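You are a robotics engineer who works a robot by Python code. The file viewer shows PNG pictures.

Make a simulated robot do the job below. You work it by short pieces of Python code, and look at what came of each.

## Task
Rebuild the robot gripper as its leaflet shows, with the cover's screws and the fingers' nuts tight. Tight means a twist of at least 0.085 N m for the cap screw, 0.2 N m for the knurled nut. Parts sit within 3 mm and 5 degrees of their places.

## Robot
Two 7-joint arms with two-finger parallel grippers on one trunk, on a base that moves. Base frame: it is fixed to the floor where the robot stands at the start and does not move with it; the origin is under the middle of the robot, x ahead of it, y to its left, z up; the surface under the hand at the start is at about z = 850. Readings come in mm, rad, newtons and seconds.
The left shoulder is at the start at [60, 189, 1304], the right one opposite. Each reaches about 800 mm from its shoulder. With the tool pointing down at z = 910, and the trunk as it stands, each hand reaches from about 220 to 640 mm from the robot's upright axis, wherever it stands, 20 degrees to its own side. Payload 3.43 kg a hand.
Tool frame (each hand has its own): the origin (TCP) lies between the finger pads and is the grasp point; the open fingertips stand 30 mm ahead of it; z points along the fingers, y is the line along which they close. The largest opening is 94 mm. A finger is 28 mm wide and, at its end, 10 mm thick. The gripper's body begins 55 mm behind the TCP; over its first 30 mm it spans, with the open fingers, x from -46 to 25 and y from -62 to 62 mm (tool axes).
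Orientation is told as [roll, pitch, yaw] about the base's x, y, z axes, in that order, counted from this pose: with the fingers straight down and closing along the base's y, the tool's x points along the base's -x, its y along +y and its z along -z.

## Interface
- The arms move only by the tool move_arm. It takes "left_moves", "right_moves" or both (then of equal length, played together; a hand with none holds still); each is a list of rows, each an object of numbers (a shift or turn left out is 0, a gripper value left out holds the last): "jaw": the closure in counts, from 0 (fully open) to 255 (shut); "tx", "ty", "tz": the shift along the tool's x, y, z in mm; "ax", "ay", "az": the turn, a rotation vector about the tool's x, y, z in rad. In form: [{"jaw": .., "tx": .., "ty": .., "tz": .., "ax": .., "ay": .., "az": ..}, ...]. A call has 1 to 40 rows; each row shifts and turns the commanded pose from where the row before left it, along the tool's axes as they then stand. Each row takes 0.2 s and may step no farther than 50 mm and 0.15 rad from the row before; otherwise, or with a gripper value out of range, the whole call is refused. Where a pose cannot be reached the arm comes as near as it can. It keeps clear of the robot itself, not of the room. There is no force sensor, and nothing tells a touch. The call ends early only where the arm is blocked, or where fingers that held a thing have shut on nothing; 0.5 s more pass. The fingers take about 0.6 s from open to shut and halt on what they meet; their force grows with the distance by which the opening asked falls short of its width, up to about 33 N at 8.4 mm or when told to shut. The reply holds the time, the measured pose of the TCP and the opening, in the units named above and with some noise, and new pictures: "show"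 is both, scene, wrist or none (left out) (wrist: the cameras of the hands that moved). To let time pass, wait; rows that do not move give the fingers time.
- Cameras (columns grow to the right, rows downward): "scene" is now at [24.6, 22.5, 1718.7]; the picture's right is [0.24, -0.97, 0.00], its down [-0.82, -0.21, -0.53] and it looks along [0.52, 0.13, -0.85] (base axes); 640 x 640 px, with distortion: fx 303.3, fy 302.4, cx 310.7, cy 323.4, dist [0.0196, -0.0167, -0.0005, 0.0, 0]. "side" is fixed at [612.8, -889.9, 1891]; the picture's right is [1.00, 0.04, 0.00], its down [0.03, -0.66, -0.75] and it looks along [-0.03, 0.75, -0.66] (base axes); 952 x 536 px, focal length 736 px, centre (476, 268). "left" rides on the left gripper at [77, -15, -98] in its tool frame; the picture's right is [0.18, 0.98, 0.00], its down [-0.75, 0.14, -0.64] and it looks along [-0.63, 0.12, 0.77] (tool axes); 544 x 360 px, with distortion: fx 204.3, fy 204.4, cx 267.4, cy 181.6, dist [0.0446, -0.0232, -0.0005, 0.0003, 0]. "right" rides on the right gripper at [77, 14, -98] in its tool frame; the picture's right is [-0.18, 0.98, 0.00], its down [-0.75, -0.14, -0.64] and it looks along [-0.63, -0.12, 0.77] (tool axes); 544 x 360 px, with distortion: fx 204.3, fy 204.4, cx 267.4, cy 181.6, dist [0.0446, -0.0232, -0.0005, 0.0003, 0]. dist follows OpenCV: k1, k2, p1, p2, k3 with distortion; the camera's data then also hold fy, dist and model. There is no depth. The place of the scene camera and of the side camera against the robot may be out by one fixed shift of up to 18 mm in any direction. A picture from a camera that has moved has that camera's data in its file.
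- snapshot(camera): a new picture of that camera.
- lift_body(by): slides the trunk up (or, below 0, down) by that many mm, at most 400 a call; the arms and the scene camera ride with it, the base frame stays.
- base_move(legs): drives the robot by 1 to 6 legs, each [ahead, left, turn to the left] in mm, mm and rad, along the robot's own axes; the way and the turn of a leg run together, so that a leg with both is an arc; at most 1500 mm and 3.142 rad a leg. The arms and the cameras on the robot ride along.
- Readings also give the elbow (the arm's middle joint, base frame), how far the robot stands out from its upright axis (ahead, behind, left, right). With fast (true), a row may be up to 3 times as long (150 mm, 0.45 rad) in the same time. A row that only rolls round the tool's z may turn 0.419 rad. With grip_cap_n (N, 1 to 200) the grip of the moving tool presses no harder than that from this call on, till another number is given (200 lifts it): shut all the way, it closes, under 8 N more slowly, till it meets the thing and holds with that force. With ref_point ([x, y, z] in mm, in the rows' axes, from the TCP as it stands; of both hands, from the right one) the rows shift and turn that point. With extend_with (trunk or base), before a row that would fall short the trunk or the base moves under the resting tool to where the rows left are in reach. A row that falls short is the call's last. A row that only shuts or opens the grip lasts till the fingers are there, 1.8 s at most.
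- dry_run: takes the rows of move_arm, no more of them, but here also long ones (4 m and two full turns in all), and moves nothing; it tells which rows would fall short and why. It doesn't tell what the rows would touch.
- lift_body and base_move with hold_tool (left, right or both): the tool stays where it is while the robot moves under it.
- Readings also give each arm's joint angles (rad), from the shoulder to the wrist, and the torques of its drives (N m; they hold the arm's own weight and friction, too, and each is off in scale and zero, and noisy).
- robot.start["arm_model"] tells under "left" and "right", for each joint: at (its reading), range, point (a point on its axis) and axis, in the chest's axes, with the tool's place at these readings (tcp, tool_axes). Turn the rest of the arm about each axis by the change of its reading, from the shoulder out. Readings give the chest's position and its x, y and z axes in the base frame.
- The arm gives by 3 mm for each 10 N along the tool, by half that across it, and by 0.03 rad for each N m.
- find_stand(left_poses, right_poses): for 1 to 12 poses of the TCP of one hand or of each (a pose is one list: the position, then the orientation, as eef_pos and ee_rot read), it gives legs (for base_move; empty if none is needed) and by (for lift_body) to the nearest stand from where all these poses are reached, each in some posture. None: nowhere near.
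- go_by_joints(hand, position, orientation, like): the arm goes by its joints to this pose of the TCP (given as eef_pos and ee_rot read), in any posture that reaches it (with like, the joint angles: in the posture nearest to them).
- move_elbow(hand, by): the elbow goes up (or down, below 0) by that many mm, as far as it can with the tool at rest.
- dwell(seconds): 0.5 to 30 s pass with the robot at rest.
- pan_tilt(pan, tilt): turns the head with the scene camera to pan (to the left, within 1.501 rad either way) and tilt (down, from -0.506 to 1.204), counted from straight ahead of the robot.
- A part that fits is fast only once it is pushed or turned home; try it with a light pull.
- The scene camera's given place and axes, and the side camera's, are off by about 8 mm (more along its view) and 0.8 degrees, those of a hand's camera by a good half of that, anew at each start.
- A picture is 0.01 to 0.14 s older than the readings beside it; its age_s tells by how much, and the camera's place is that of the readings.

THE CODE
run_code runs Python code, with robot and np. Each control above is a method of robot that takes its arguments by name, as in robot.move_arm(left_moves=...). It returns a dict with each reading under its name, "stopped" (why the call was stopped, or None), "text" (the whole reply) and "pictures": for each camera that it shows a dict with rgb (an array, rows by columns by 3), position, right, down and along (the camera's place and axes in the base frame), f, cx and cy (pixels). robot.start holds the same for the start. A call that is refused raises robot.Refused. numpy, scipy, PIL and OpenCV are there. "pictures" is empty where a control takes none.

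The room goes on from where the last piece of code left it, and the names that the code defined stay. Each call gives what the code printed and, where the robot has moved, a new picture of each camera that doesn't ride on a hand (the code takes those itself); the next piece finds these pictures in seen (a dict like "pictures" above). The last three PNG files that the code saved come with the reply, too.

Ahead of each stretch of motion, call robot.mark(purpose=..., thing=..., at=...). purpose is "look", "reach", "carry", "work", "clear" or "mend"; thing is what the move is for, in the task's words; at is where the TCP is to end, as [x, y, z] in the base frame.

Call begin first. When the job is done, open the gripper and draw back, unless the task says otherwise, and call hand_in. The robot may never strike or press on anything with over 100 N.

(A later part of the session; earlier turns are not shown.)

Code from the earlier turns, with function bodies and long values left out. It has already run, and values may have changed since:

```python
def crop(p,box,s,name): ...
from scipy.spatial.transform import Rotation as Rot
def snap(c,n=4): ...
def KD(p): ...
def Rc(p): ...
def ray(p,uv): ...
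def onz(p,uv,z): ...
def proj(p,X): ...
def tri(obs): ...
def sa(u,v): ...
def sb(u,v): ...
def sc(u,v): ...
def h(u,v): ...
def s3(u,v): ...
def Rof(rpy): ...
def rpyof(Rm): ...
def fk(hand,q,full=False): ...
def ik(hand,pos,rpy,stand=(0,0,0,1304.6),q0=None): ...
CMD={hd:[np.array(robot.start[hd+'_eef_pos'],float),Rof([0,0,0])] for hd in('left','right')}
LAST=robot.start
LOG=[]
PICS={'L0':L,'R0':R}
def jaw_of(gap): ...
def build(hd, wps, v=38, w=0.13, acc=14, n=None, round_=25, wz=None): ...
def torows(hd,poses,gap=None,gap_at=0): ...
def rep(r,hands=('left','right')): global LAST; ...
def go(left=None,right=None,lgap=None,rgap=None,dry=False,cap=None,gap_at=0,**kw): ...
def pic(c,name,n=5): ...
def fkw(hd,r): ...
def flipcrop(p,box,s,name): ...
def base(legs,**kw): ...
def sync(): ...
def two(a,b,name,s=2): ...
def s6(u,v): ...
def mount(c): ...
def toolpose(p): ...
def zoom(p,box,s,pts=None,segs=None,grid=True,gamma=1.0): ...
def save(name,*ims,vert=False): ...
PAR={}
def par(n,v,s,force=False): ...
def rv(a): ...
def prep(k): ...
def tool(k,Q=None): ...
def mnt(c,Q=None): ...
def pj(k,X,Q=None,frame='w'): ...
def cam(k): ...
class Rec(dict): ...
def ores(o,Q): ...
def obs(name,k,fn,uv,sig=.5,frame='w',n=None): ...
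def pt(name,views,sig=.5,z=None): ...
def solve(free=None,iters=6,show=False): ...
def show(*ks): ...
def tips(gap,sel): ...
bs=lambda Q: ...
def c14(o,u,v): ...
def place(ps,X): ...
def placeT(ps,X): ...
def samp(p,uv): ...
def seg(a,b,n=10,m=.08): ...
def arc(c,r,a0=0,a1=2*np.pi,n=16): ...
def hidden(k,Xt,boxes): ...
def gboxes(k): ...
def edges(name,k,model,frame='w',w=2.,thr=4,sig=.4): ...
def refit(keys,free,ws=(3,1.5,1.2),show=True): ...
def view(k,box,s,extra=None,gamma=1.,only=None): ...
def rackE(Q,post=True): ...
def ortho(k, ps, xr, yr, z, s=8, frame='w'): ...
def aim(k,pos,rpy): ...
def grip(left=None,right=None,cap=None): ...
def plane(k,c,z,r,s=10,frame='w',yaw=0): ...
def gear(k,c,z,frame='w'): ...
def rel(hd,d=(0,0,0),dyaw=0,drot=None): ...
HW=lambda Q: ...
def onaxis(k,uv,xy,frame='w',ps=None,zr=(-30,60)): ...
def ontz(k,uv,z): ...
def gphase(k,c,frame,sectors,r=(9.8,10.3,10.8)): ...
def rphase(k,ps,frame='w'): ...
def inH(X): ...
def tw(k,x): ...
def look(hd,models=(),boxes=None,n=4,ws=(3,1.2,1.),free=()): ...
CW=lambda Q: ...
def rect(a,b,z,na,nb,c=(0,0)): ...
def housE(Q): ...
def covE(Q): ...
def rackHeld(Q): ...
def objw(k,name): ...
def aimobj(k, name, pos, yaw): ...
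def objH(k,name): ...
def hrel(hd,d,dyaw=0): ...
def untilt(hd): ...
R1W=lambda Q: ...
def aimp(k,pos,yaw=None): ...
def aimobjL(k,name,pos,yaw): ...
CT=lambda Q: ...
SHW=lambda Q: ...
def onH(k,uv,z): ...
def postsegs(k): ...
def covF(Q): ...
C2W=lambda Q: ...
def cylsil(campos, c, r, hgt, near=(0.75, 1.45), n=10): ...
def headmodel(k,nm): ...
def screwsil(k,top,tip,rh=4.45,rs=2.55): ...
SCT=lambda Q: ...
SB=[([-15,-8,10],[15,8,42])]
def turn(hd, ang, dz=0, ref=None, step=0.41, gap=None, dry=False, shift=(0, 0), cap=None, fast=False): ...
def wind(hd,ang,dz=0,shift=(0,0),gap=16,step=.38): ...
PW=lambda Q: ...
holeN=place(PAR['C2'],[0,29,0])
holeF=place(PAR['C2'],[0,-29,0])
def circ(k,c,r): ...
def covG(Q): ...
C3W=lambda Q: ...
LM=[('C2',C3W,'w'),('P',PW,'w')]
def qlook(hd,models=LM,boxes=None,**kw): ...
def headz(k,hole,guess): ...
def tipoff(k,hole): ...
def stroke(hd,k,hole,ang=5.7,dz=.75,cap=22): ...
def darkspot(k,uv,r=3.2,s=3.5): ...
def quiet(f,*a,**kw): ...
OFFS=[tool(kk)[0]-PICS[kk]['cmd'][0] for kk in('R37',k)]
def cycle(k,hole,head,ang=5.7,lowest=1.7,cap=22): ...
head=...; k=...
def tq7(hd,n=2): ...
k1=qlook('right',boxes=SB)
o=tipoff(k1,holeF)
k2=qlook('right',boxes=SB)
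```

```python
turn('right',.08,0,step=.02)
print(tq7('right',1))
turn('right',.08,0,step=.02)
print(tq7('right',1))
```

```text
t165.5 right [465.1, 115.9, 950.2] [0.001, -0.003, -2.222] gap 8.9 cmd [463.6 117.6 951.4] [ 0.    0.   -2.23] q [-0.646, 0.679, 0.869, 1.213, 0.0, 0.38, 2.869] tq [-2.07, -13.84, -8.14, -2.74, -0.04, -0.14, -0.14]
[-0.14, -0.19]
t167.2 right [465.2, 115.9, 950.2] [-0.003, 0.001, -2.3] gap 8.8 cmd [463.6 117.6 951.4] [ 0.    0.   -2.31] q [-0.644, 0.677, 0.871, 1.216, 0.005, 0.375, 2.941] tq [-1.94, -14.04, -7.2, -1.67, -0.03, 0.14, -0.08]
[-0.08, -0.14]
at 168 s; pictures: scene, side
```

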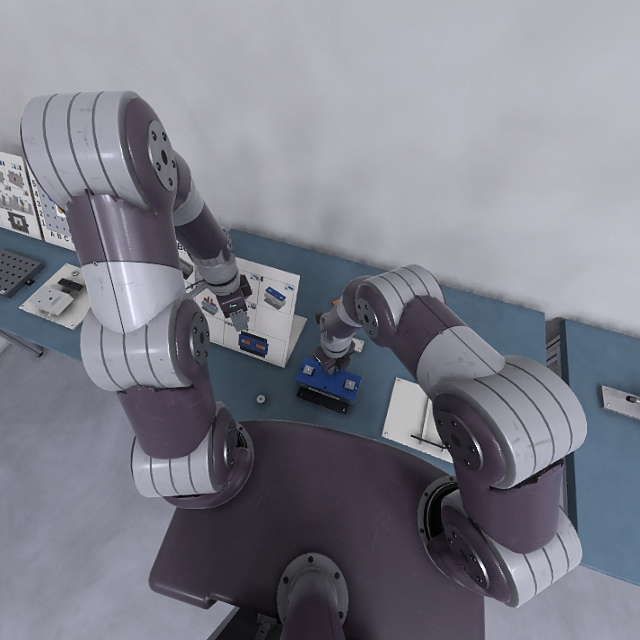

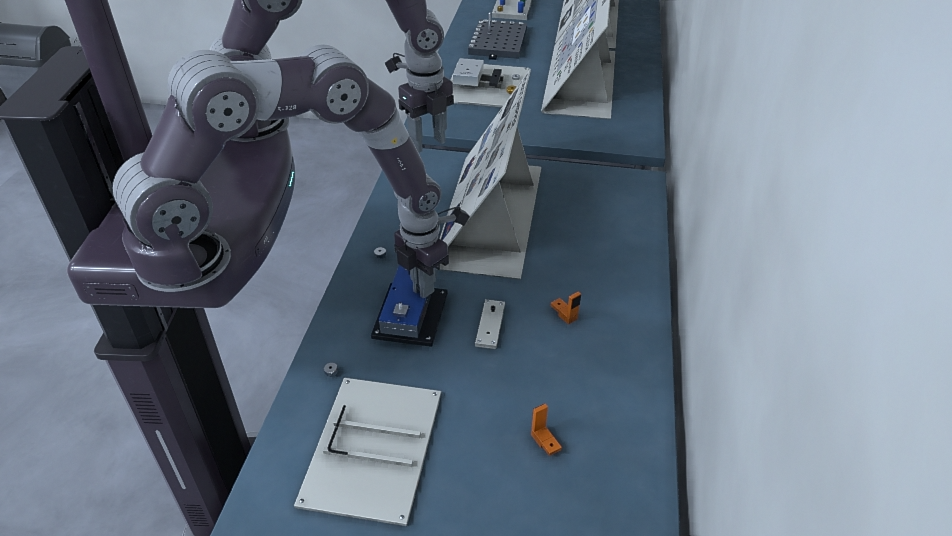

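```python
def rewind(hole,ang,height):
    want=hole+[0,0,30+height]-np.mean(OFFS[-3:],0); d=want-CMD['right'][0]
    quiet(wind,'right',-ang,dz=-d[2],shift=d[:2],gap=18)
    k3=qlook('right'); OFFS.append(tool(k3)[0]-PICS[k3]['cmd'][0]); print(k3,'hand',tool(k3)[0]-hole,'head',*headz(k3,hole,5.5)); return k3
def stroke2(hole,ang=5.7,dz=.7):
    quiet(grip,right=0,cap=200)
    k1=qlook('right',boxes=SB); o=tipoff(k1,hole)
    r=turn('right',ang,dz,ref=(o[0],0),step=.38)
    k2=qlook('right',boxes=SB); print('sank',round(tool(k1)[0][2]-tool(k2)[0][2],2),tool(k2)[0]-hole,o[:2],tipoff(k2,hole)[:2]); return k1,k2
k=rewind(holeF,5.86,1.9)
k1,k2=stroke2(holeF)
save('a.png',*[zoom(PICS[kk],(248,130,272,156),14,gamma=.5) for kk in(k,k1,k2)])
```

```text
R52 hand [-0.155  1.101 31.366] head 5.6 0.6
t176.4 right [464.6, 115.5, 949.4] [-0.001, -0.002, -2.141] gap 9.1 cmd [463.3 118.3 950.9] [ 0.    0.   -2.15] q [-0.646, 0.675, 0.871, 1.215, 0.0, 0.38, 2.789] tq [-1.09, -14.78, -7.94, -2.39, -0.18, -0.3, -0.13]
sank -0.35 [ 0.076 -0.345 31.63 ] [-0.372 -0.493] [ 0.333 -0.227]
at 176 s; pictures: scene, side, a.png
```

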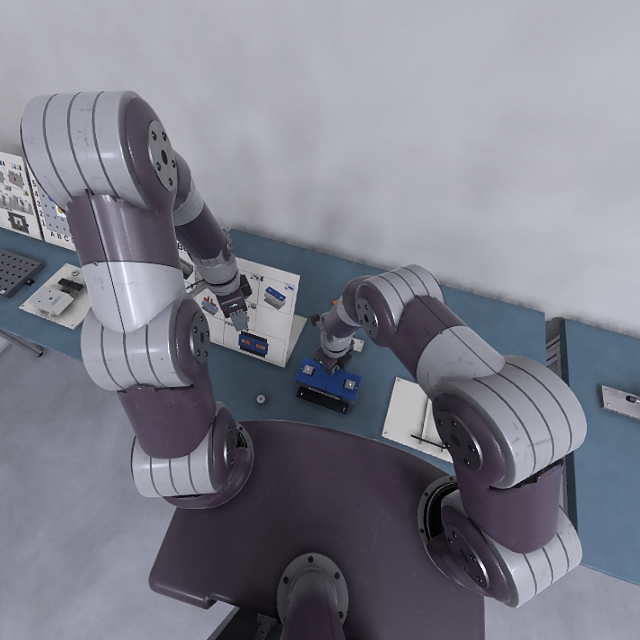

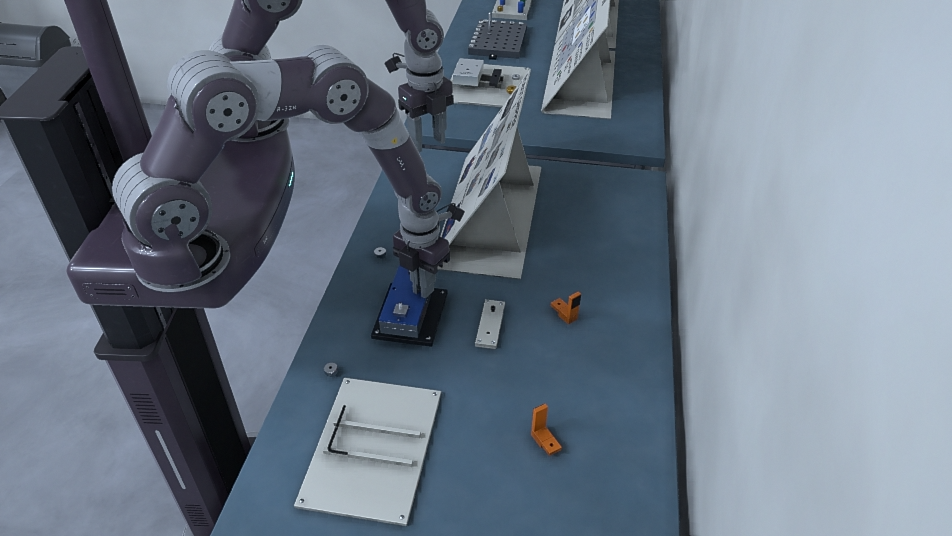

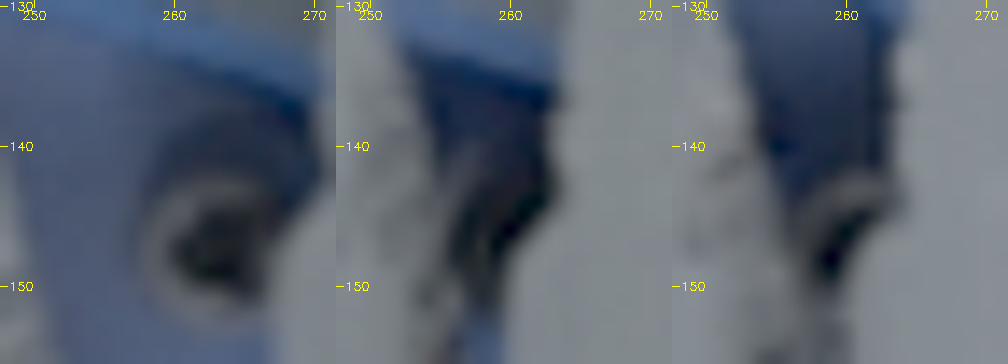

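```python
def jac(hd,q):
    q=np.array(q,float); p0,R_=fk(hd,q); J=[]
    for i in range(7):
        d=q.copy(); d[i]+=1e-5; p,R2=fk(hd,d); J.append(np.r_[(p-p0)/1e-5/1000,Rot.from_matrix(R2@R_.T).as_rotvec()/1e-5])
    return np.array(J)
def force(hd,r,t0):
    J=jac(hd,r[hd+'_joint angles'])[:6,:3]; return np.linalg.lstsq(J,(np.array(r[hd+'_joint torques'])-t0)[:6],rcond=None)[0]
T0=np.mean([l['right_joint torques'] for l in LOG if l['t']>100 and l['right_finger_gap']>12],0)
z0=tool(k2)[0][2]
go(right=[rel('right',[0,0,8])],v=3,acc=2)
k3=qlook('right',boxes=SB); print('force by arm',force('right',LAST,T0),'rose',tool(k3)[0][2]-z0)
```

```text
t177.6 right [464.3, 115.1, 952.4] [-0.001, -0.004, -2.142] gap 8.5 cmd [463.3 118.3 958.9] [ 0.    0.   -2.15] q [-0.648, 0.663, 0.874, 1.225, -0.005, 0.379, 2.798] tq [-1.61, -20.52, -12.07, -3.39, -0.06, 0.43, -0.17]
force by arm [-3.324 -1.449 19.852] rose 1.7739789880062062
at 178 s; pictures: scene, side
```

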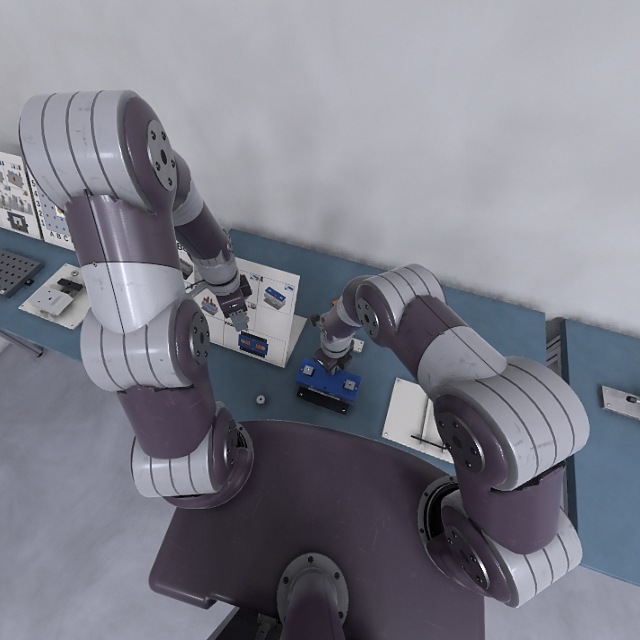

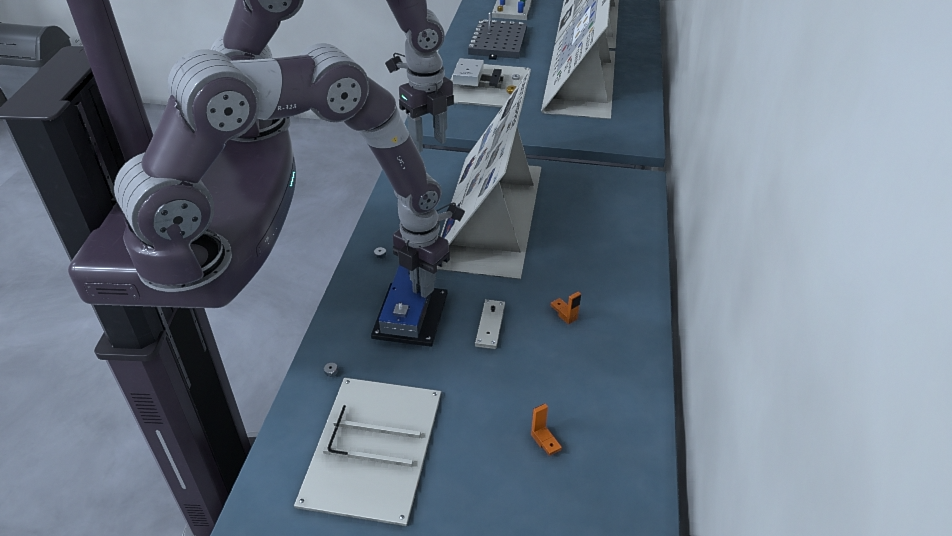

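```python
print(tool(k3)[0]-holeF,tipoff(k3,holeF))
save('a.png',*[zoom(PICS[kk],(246,126,272,156),18,gamma=.5,segs=[circ(kk,holeF+[0,0,5.5],4.3)]) for kk in(k2,k3)])
```

```text
[-0.03  -0.528 33.404] [ 0.576 -0.258 26.998]
at 178 s; pictures: a.png
```

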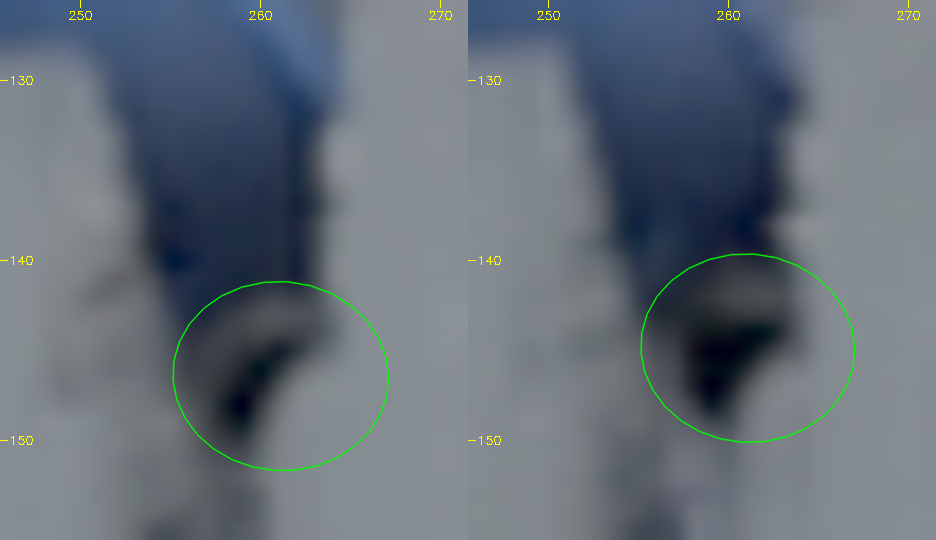

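```python
k4=qlook('right',boxes=SB); print(tool(k4)[0]-holeF)
rep(robot.dwell(seconds=.5),['right']); k5=qlook('right',boxes=SB); print(force('right',LAST,T0),tool(k5)[0]-holeF)
save('a.png',*[zoom(PICS[kk],(236,118,282,160),11,gamma=.6) for kk in(k2,k3,k5)])
```

```text
[-0.115 -0.498 33.295]
t178.1 right [464.3, 115.1, 952.6] [-0.001, -0.004, -2.141] gap 8.5 cmd [463.3 118.3 958.9] [ 0.    0.   -2.15] q [-0.648, 0.663, 0.874, 1.225, -0.007, 0.38, 2.798] tq [-1.88, -21.0, -13.34, -4.27, 0.07, 0.02, -0.17]
[-1.828  0.597 19.352] [-0.232 -0.476 33.403]
at 178 s; pictures: scene, side, a.png
```

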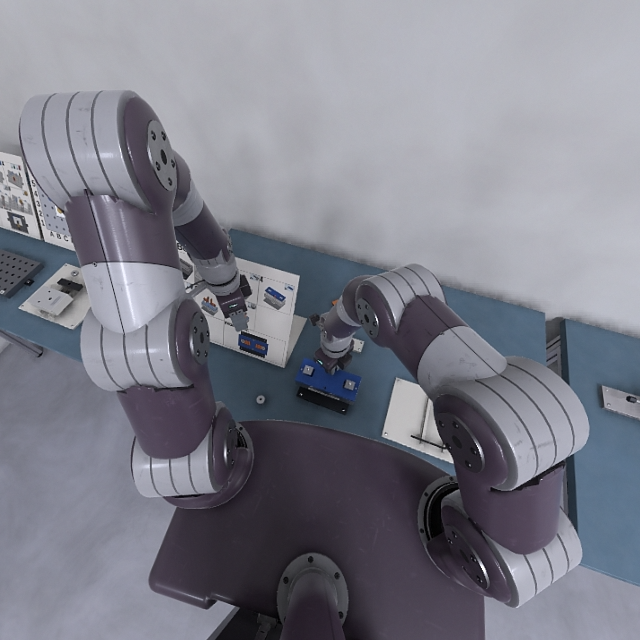

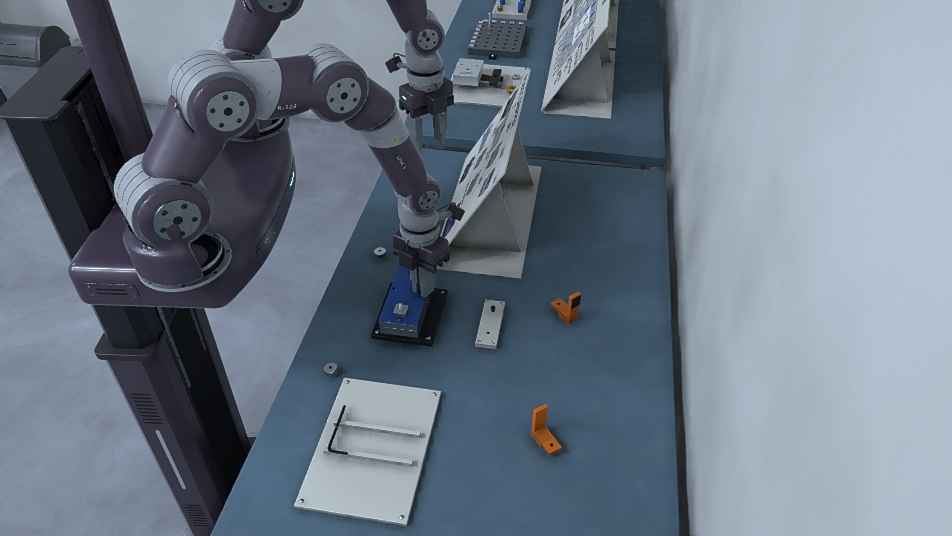

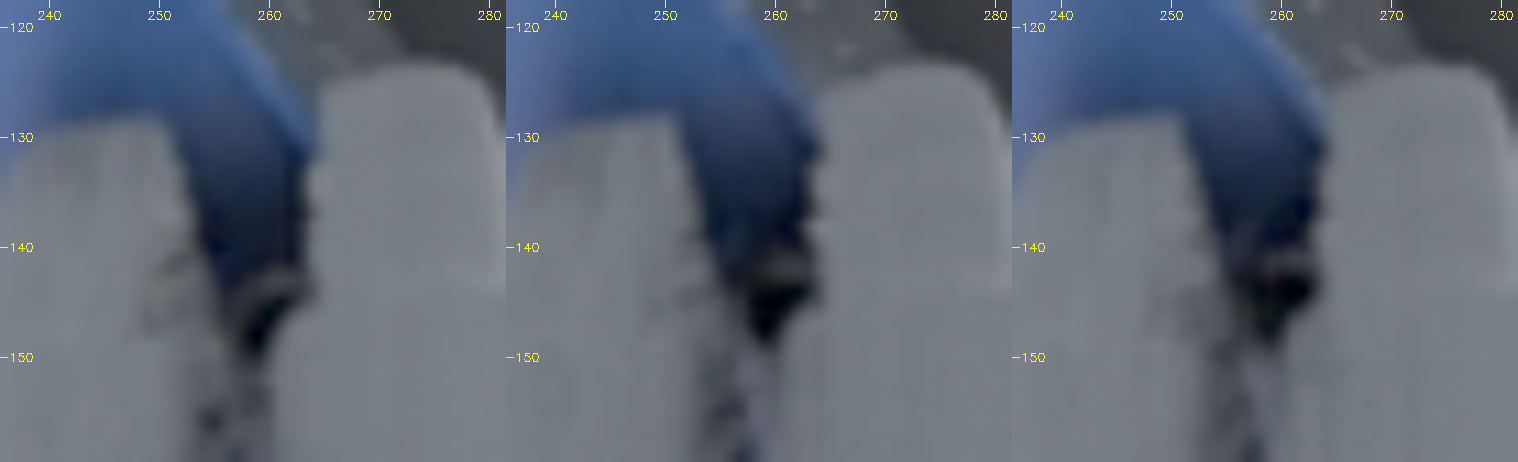

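```python
go(right=[rel('right',[0,0,-6])],v=3,acc=3)
k=rewind(holeF,5.7,1.6)
k1,k2=stroke2(holeF,dz=.5)
print(tq7('right',1))
save('a.png',*[zoom(PICS[kk],(248,130,272,156),14,gamma=.5) for kk in('R52',k,k1,k2)])
```

```text
t178.7 right [464.3, 115.0, 952.7] [0.0, -0.001, -2.141] gap 8.5 cmd [463.3 118.3 952.9] [ 0.    0.   -2.15] q [-0.646, 0.67, 0.871, 1.22, -0.002, 0.382, 2.789] tq [-1.06, -14.76, -9.29, -3.3, -0.02, -0.18, -0.23]
R58 hand [ 0.194  0.222 32.539] head 6.6 0.52
t187.4 right [464.4, 116.7, 951.6] [0.001, 0.006, -2.145] gap 8.9 cmd [463.5 117.8 951.1] [ 0.    0.   -2.15] q [-0.646, 0.67, 0.871, 1.222, 0.0, 0.374, 2.793] tq [-1.04, -12.6, -6.52, -0.85, -0.05, 0.18, -0.06]
sank -0.26 [ 0.148 -0.113 32.987] [-0.394 -0.506] [-0.098 -0.218]
[-0.06, -0.17]
at 188 s; pictures: scene, side, a.png
```

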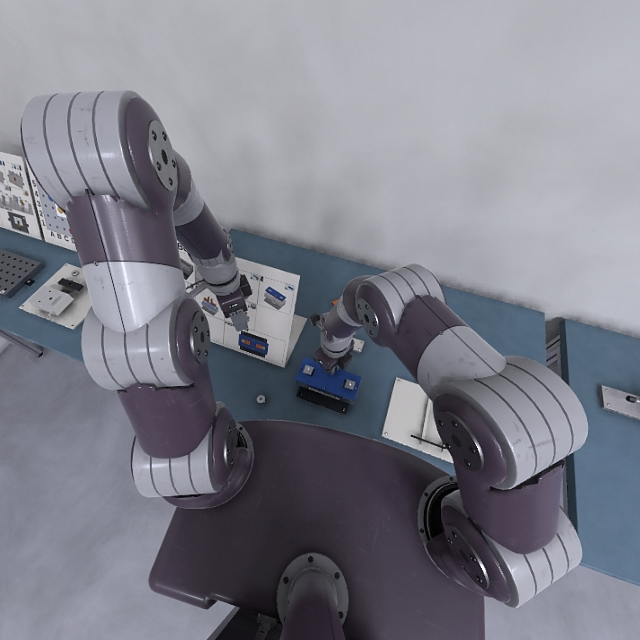

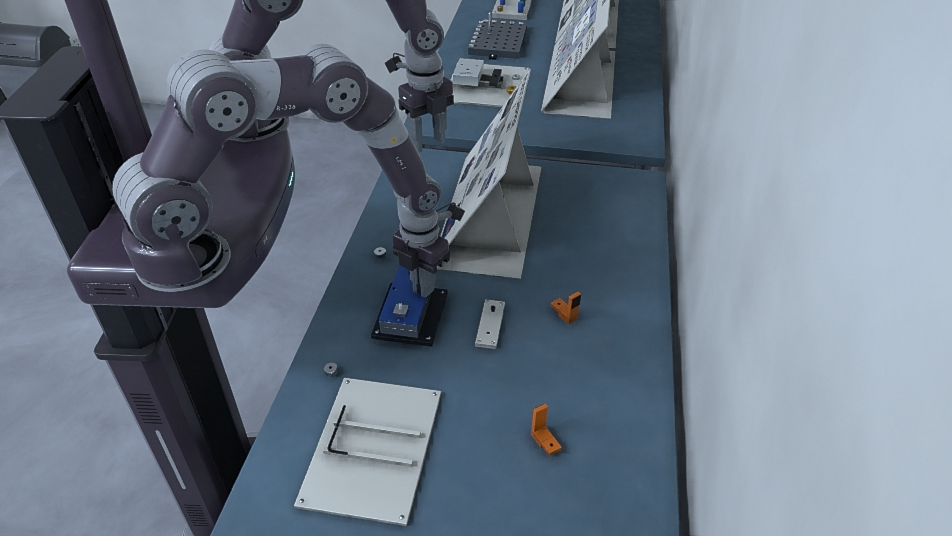

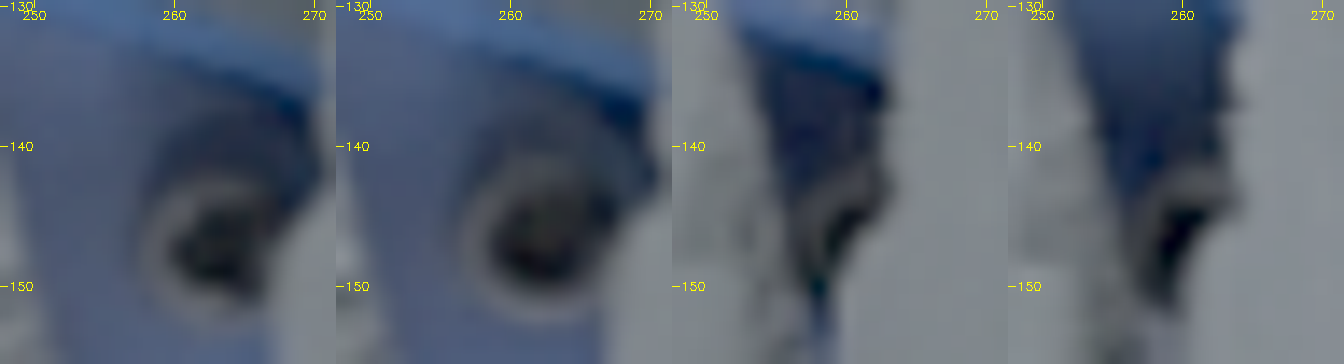

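```python
robot.mark(purpose='look',thing='cap screw',at=[*holeF[:2],951])
xdir=CMD['right'][1][:,0].copy(); p0=tool(k2)[0].copy(); f0=force('right',LAST,T0); print('f0',f0)
go(right=[rel('right',-4.8*xdir)],v=.6,acc=.6)
k3=qlook('right',boxes=SB); f=force('right',LAST,T0); print('force',f,'along',f@xdir,'moved',(tool(k3)[0]-p0)@xdir,tipoff(k3,holeF),tool(k3)[0]-holeF)
```

```text
f0 [-1.412 -0.747 -3.482]
t189.5 right [463.8, 116.7, 950.5] [0.002, 0.011, -2.145] gap 8.9 cmd [460.8 113.8 951.1] [ 0.    0.   -2.15] q [-0.642, 0.658, 0.881, 1.234, 0.009, 0.353, 2.78] tq [1.49, -10.45, -2.65, 1.97, -0.59, 2.09, -0.16]
force [ -4.085 -11.92   -0.064] along -12.211642854558548 moved -0.20119553278325064 [-0.12  -0.177 27.   ] [ 0.007 -0.261 32.803]
at 190 s; pictures: scene, side
```

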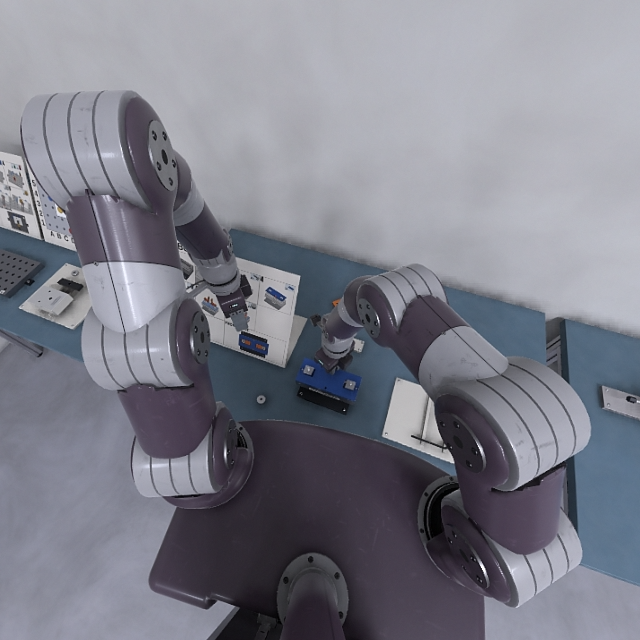

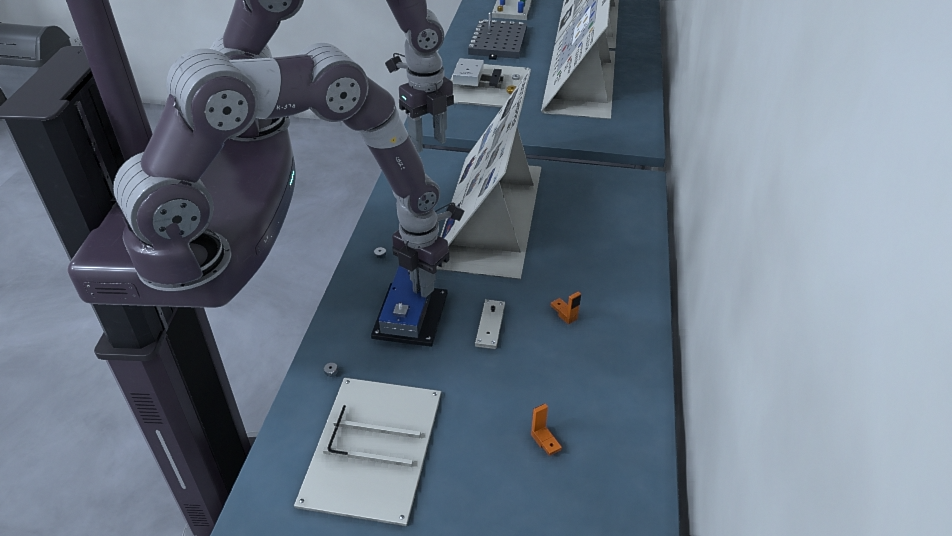

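```python
go(right=[rel('right',-7*xdir)],v=.9,acc=.9)
k3=qlook('right',boxes=SB); f=force('right',LAST,T0); print('force',f,'along',f@xdir,'moved',(tool(k3)[0]-p0)@xdir,tipoff(k3,holeF),tool(k3)[0]-holeF,LAST['chest position'],LAST['robot x, y, heading'])
```

```text
t191.4 right [462.3, 113.9, 952.2] [0.0, 0.027, -2.144] gap 8.8 cmd [457.  108.  951.1] [ 0.    0.   -2.15] q [-0.635, 0.635, 0.899, 1.258, 0.026, 0.319, 2.756] tq [2.08, -8.42, 0.42, 5.28, -0.95, 4.01, -0.17]
force [ -9.759 -18.217   2.415] along -20.58749064345021 moved -3.3240427984290912 [ 2.611 -0.378 27.08 ] [-1.511 -2.999 33.315] [93.9, 72.1, 1300.3] [84.7, 66.9, -0.002]
at 191 s; pictures: scene, side
```

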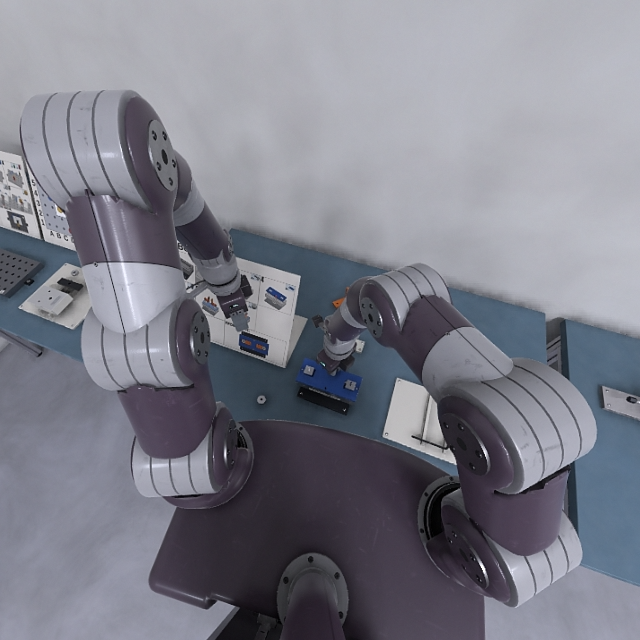

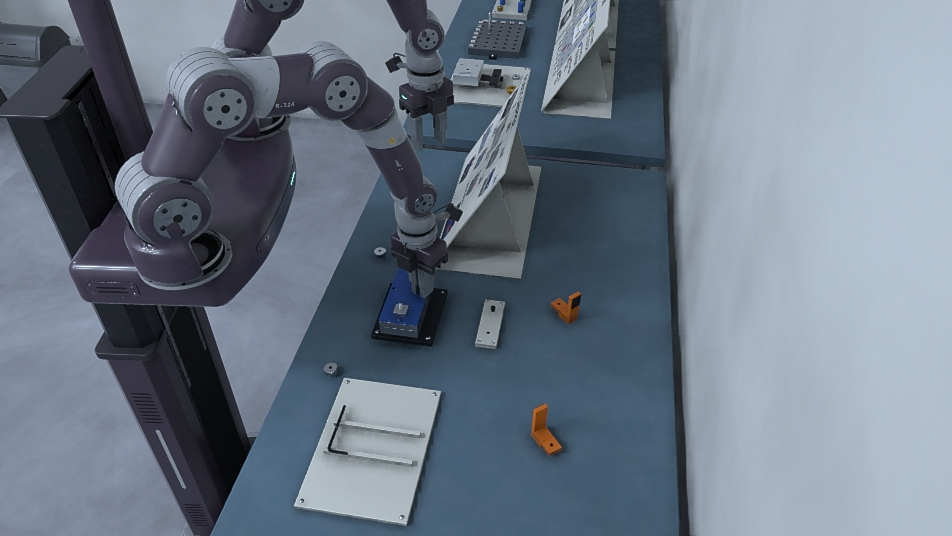

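```python
robot.mark(purpose='clear',thing='cap screw',at=[470,116,985])
go(right=[rel('right',8.5*xdir)],v=4,acc=3)
grip(right=22)
sL=PAR['scrL']
robot.mark(purpose='reach',thing='second cap screw',at=[sL[0],sL[1],896])
kw=dict(right=[rel('right',[0,0,32]),([560,110,975],[0,0,-.4]),([sL[0]-1.5,sL[1]+1,922],[0,0,.3])],w=.145,round_=15)
go(dry=True,**kw); go(**kw)
k=look('right'); edges('scrL',k,headmodel(k,'scrL'),sig=.3,thr=15); refit(['scrL@'+k],['d_'+k,'scrL'],ws=(3,2,1)); show('scrL','d_'+k)
print('head in tool',(PAR['scrL']-tool(k)[0])@tool(k)[1])
save('a.png',view(k,(215,85,315,185),6))
```

```text
t192.4 right [462.4, 114.0, 952.3] [-0.001, 0.009, -2.145] gap 8.2 cmd [461.7 115.1 951.1] [ 0.    0.   -2.15] q [-0.641, 0.656, 0.881, 1.237, 0.009, 0.356, 2.78] tq [-0.95, -10.16, -4.0, 0.53, -0.42, 1.25, -0.16]
t192.9 right [461.2, 111.4, 949.9] [0.0, -0.004, -2.147] gap 22.5 cmd [461.7 115.1 951.1] [ 0.    0.   -2.15] q [-0.642, 0.667, 0.876, 1.232, -0.003, 0.368, 2.794] tq [-1.52, -13.28, -8.06, -2.22, -0.19, -0.05, -0.13]
20 every row is in reach
t197.4 right [598.8, 128.4, 922.8] [-0.002, -0.003, 0.305] gap 22.5 cmd [596.7 129.3 922. ] [0.  0.  0.3] q [-0.508, 1.211, 0.468, 0.726, -0.003, 0.733, 0.206] tq [-1.57, -17.57, -9.2, -3.55, -0.12, -0.16, -0.06]
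R63 tool [599.067 128.444 922.694] [-0.003 -0.002  0.306] tool-cmd [ 2.365 -0.875  0.694] d [0. 0. 0.]
{'scrL@R63': (22, 0.1)}
scrL [598.255 128.336 870.925] sd [0.189 0.087 0.213]
d_R63 [-0.795   0.3048 -0.0638  0.      0.0002 -0.    ] sd [0.336 0.127 0.598 0.001 0.001 0.001]
head in tool [ 0.222 -0.245 51.706]
at 197 s; pictures: scene, side, a.png
```

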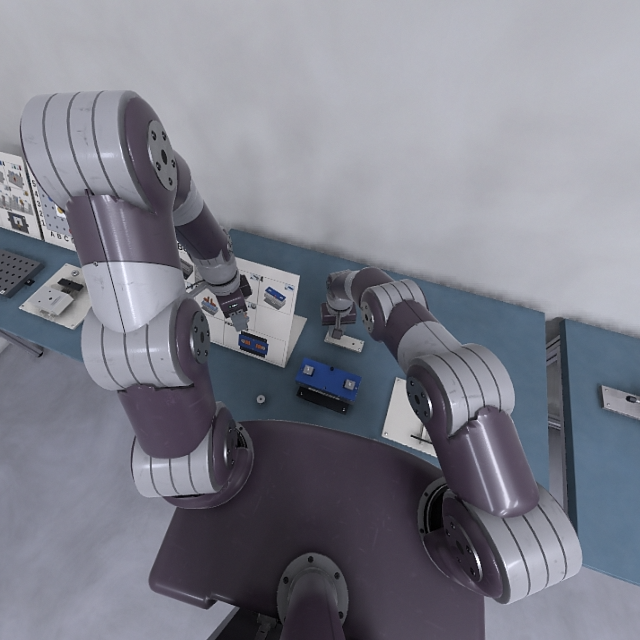

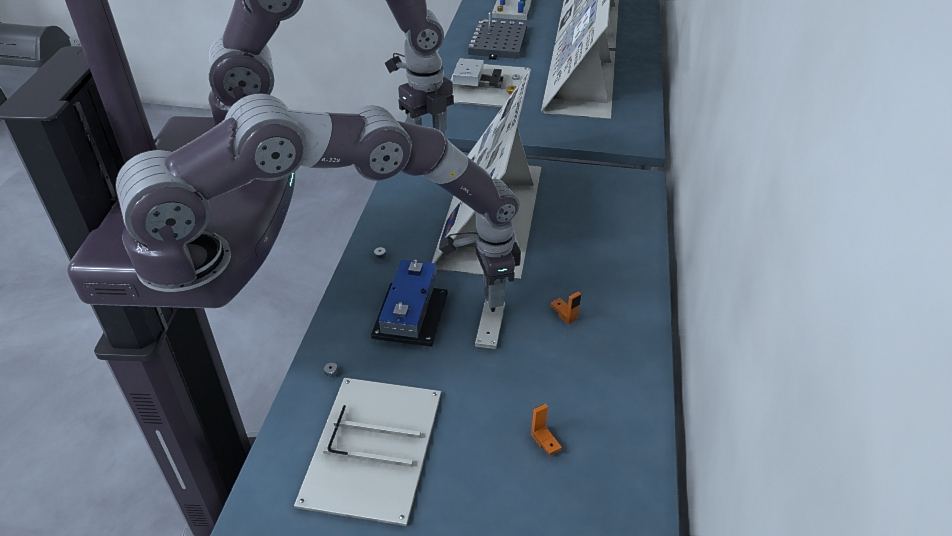

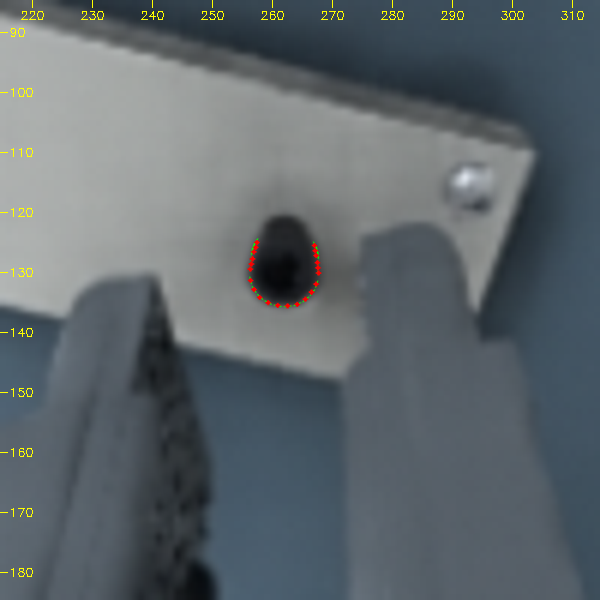

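```python
sL=PAR['scrL']
go(right=[aimp(k,[sL[0],sL[1],sL[2]+24.6])],v=10,acc=4)
k=look('right'); edges('scrL',k,headmodel(k,'scrL'),sig=.3,thr=8); refit(['scrL@'+k],['d_'+k],ws=(3,2,1))
ht=(PAR['scrL']-tool(k)[0])@tool(k)[1]; print('head in tool',ht)
assert np.abs(ht[:2]).max()<2 and 22.5<ht[2]<26.5
grip(right=0,cap=22)
robot.mark(purpose='carry',thing='second cap screw',at=[*holeN[:2],955])
go(right=[rel('right',[0,0,22]),([570,112,975],[0,0,1.0])],acc=7,v=30,w=.145,round_=8)
k31=look('right')
par('sTop2',[ht[0],0,ht[2]],[2,1,.01]); par('sTip2',[ht[0],0,ht[2]+15.6],[3,2,.01])
PICS[k31]['read']['right_finger_gap']=14
edges('scT',k31,lambda Q:screwsil('R31',Q['sTop2'],Q['sTip2']),frame='t',sig=.3,thr=8); refit(['scT@'+k31],['sTop2','sTip2'],ws=(2,1,.8)); show('sTop2','sTip2')
go(right=[([450,115,990],[0,0,3.0]),([holeN[0]-3,holeN[1]+1,968],[0,0,3.6])],w=.145)
k=look('right',LM,SB); print('tip - hole',tw(k,PAR['sTip2'])-holeN)
save('a.png',view(k31,(245,120,280,160),12,gamma=.7),view(k,(225,40,300,160),5,gamma=.7,extra=[circ(k,holeN,3.1),circ(k,holeF+[0,0,5],4.4)]))
```

```text
t198.8 right [599.3, 128.9, 895.9] [-0.002, -0.001, 0.302] gap 22.5 cmd [596.7 128.9 894.9] [0.  0.  0.3] q [-0.506, 1.316, 0.435, 0.663, -0.003, 0.726, 0.208] tq [-1.04, -17.7, -9.5, -3.66, -0.1, -0.04, -0.1]
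R64 tool [599.115 128.402 895.572] [-0.003 -0.002  0.304] tool-cmd [ 2.429 -0.504  0.678] d [0. 0. 0.]
{'scrL@R64': (17, 0.33)}
head in tool [-0.209  0.18  24.463]
t199.5 right [599.5, 126.7, 894.9] [-0.002, 0.002, 0.303] gap 9.4 cmd [596.7 128.9 894.9] [0.  0.  0.3] q [-0.508, 1.321, 0.428, 0.658, -0.005, 0.737, 0.209] tq [-1.55, -17.44, -9.06, -3.63, -0.1, 0.0, -0.11]
t201.6 right [570.7, 110.5, 973.8] [-0.003, -0.003, 1.005] gap 9.1 cmd [570. 112. 975.] [0. 0. 1.] q [-0.501, 0.899, 0.613, 0.983, 0.0, 0.642, -0.504] tq [-1.15, -15.64, -9.37, -3.42, -0.16, 0.02, -0.14]
R65 tool [571.159 109.905 974.344] [-0.003 -0.004  1.006] tool-cmd [ 1.159 -2.095 -0.656] d [0. 0. 0.]
{'scT@R65': (16, 0.05)}
sTop2 [ 0.16  -0.414 24.463] sd [0.296 0.119 0.01 ]
sTip2 [ 0.616 -0.252 40.063] sd [0.105 0.121 0.01 ]
t206.0 right [405.7, 122.7, 966.5] [-0.004, 0.002, -2.678] gap 9.1 cmd [404.3 124.2 968. ] [ 0.     0.    -2.683] q [-0.759, 0.517, 0.946, 1.395, 0.009, 0.279, -2.852] tq [-1.03, -12.56, -7.46, -2.34, -0.03, -0.11, -0.17]
{'C2@R66': (79, 0.18), 'P@R66': (62, 0.17)}
R66 tool [405.575 121.712 966.298] [-0.003  0.001 -2.679] tool-cmd [ 1.315 -2.527 -1.702] d [-0.285 -0.15  -0.63 ]
tip - hole [-1.259 -0.881  7.609]
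at 206 s; pictures: scene, side, a.png
```

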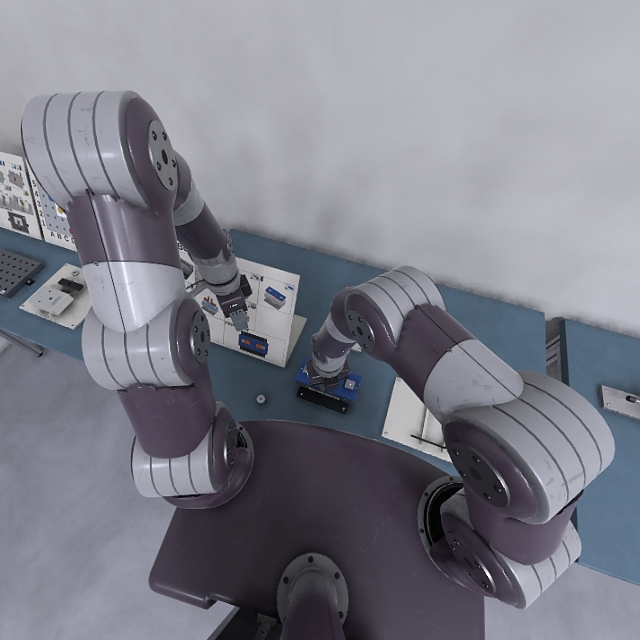

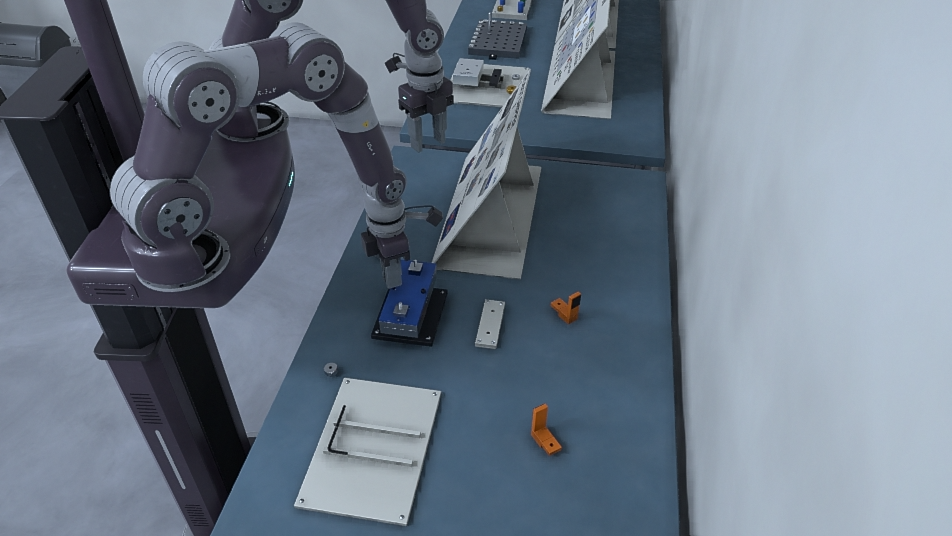

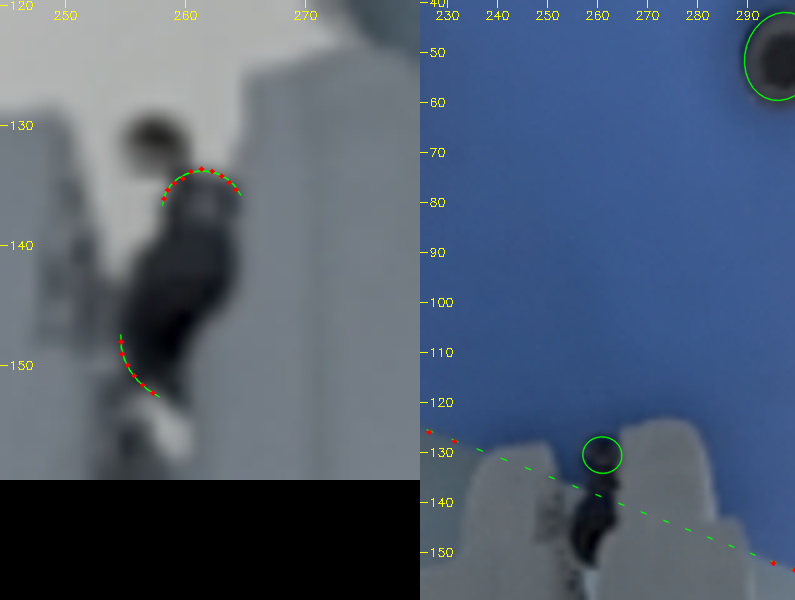

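```python
sT=np.array([.4,-.32,40.4])
e=tw(k,sT)-holeN
go(right=[rel('right',[-e[0],-e[1],2-e[2]])],v=3,acc=2)
k=qlook('right',LM,SB); e=tw(k,sT)-holeN; print('tip - hole',e)
go(right=[rel('right',[-.8*e[0],-.8*e[1],1.2-e[2]]),rel('right',[-.8*e[0],-.8*e[1],-1.6-e[2]])],v=1.2,acc=1,round_=.2)
k=qlook('right',LM,SB); e=tw(k,sT)-holeN; print('tip - hole',e)
Hf=np.r_[holeF,0]
save('a.png',*[(255*(ortho(kk,Hf,(-7,7),(-7,7),5.5,25)/255.)**.5).astype(np.uint8) for kk in('R66','R67','R68')])
```

```text
t206.9 right [407.4, 124.3, 962.5] [-0.004, 0.0, -2.68] gap 9.1 cmd [405.7 125.2 962.7] [ 0.     0.    -2.683] q [-0.757, 0.541, 0.941, 1.375, 0.012, 0.281, -2.854] tq [-1.3, -12.98, -7.42, -1.83, -0.1, -0.18, -0.14]
tip - hole [0.48  0.74  2.304]
t207.9 right [406.2, 122.6, 957.6] [-0.004, 0.002, -2.68] gap 9.1 cmd [405.4 124.6 958.8] [ 0.     0.    -2.683] q [-0.757, 0.55, 0.944, 1.37, 0.012, 0.274, -2.855] tq [-1.11, -12.7, -7.2, -1.9, -0.16, -0.22, -0.17]
tip - hole [ 0.217  0.094 -1.19 ]
at 208 s; pictures: scene, side, a.png
```

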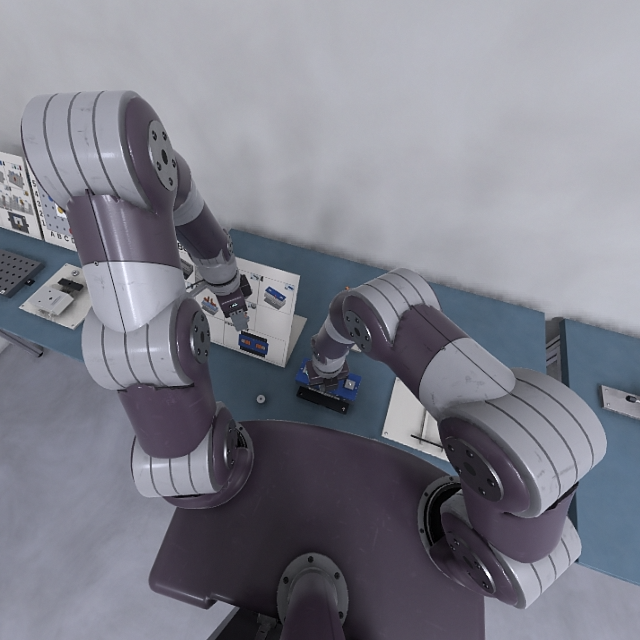

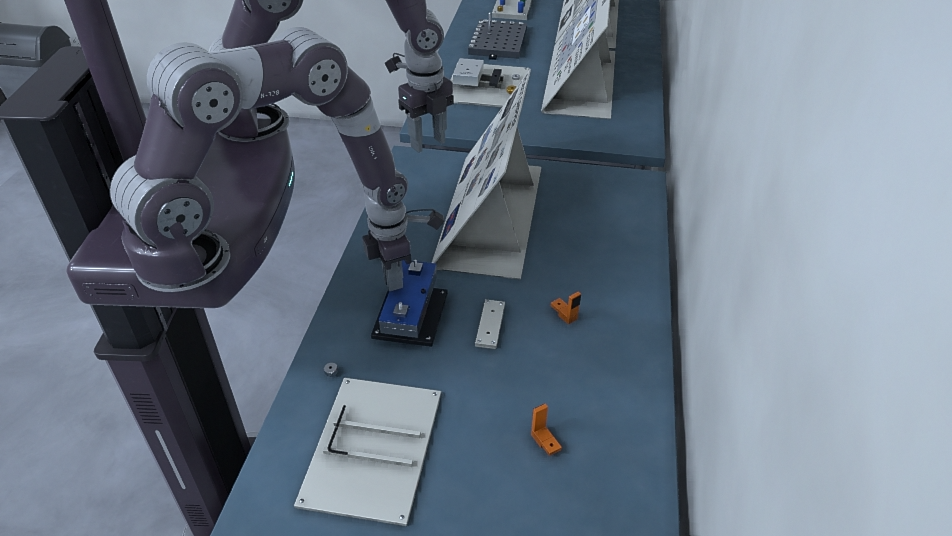

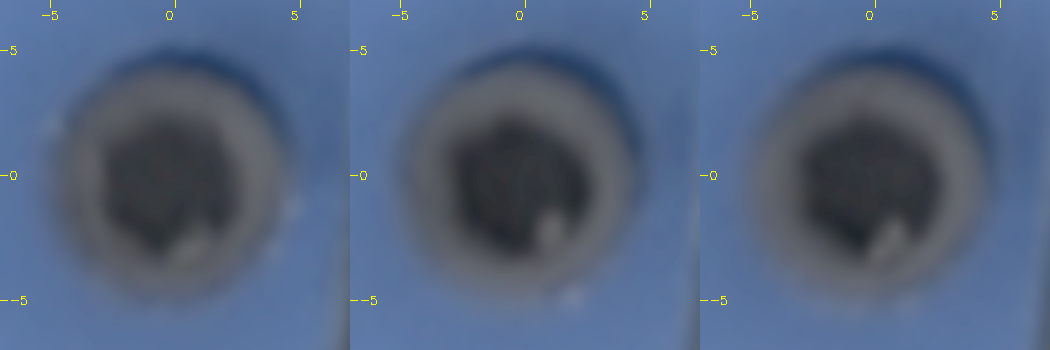

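```python
go(right=[rel('right',[-.1,-.1,-5.0])],v=1.3,acc=1)
k=qlook('right',LM,SB); e=tw(k,sT)-holeN; print('tip - hole',e)
assert e[2]<-3.6
robot.mark(purpose='work',thing='second cap screw',at=[*holeN[:2],951])
turn('right',5.75,.73,ref=(.2,0),step=.38)
k2=qlook('right',LM,SB); print('tip - hole',tw(k2,sT)-holeN)
wind('right',-5.8,dz=-1.3,shift=(CMD['right'][1]@[.2,0,0])[:2],gap=18)
k=qlook('right'); print('hand',tool(k)[0]-holeN,'head',headz(k,holeN,10.3))
OFFS=[tool(k)[0]-PICS[k]['cmd'][0]]
```

```text
t209.1 right [406.2, 123.8, 953.0] [-0.004, 0.002, -2.68] gap 9.1 cmd [405.3 124.5 953.8] [ 0.     0.    -2.683] q [-0.759, 0.564, 0.948, 1.363, 0.01, 0.264, -2.854] tq [-0.65, -11.8, -7.16, -1.74, -0.19, -0.25, -0.15]
tip - hole [-0.754 -0.148 -6.157]
t213.0 right [407.4, 124.1, 952.4] [-0.002, 0.0, -2.153] gap 8.2 cmd [405.3 124.4 953.1] [ 0.    0.   -2.15] q [-0.757, 0.564, 0.951, 1.356, 0.007, 0.269, 2.906] tq [0.43, -13.9, -7.74, -1.48, -0.32, 0.11, -0.12]
tip - hole [-0.34  -0.072 -6.997]
t217.4 right [405.6, 122.5, 954.8] [0.004, 0.003, -2.626] gap 17.6 cmd [405.4 124.6 954.4] [ 0.     0.    -2.633] q [-0.763, 0.543, 0.977, 1.34, -0.017, 0.278, -2.878] tq [-1.31, -12.5, -7.81, -1.97, -0.12, -0.06, -0.14]
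hand [-0.739 -0.954 36.06 ] head (np.float64(11.75), np.float64(0.76))
at 217 s; pictures: scene, side
```

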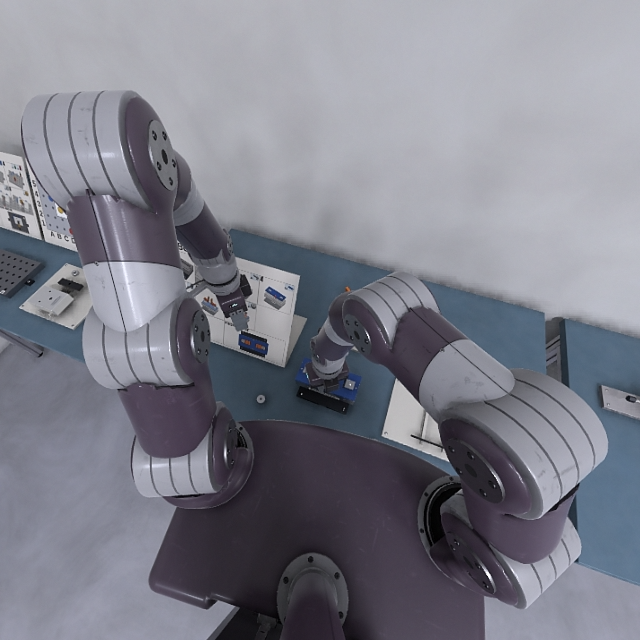

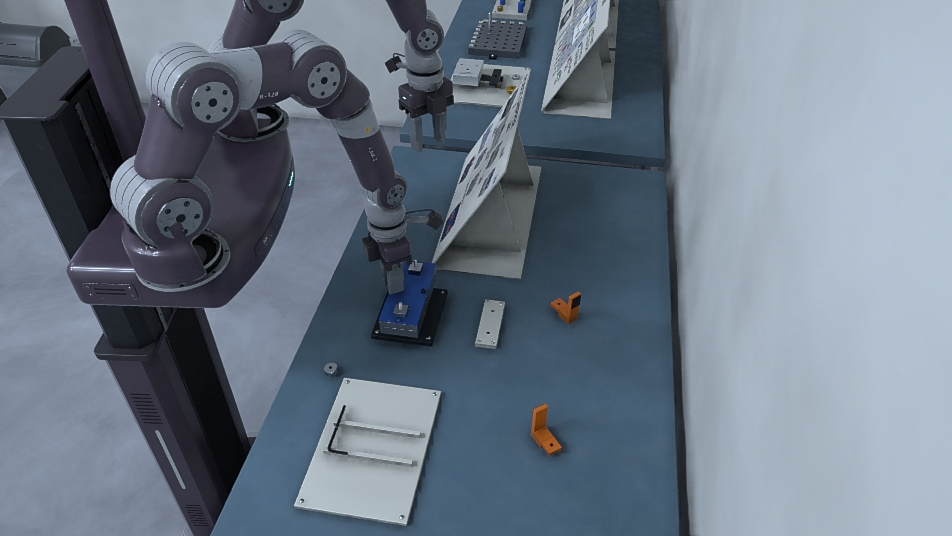

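```python
save('a.png',*[zoom(PICS[kk],(243,125,280,162),11,gamma=.5,segs=[circ(kk,holeN+[0,0,z],4.6),circ(kk,holeN,3.1)]) for kk,z in(('R69',9.8),(k2,9),(k,9))])
print(PAR['d_R69'],PAR['d_'+k2],PAR['d_'+k])
```

```text
[ 0.461 -0.391 -0.304 -0.     0.    -0.001] [-0.282 -0.985 -1.166 -0.001  0.     0.   ] [ 0.706  0.168 -0.713  0.     0.    -0.001]
at 217 s; pictures: a.png
```

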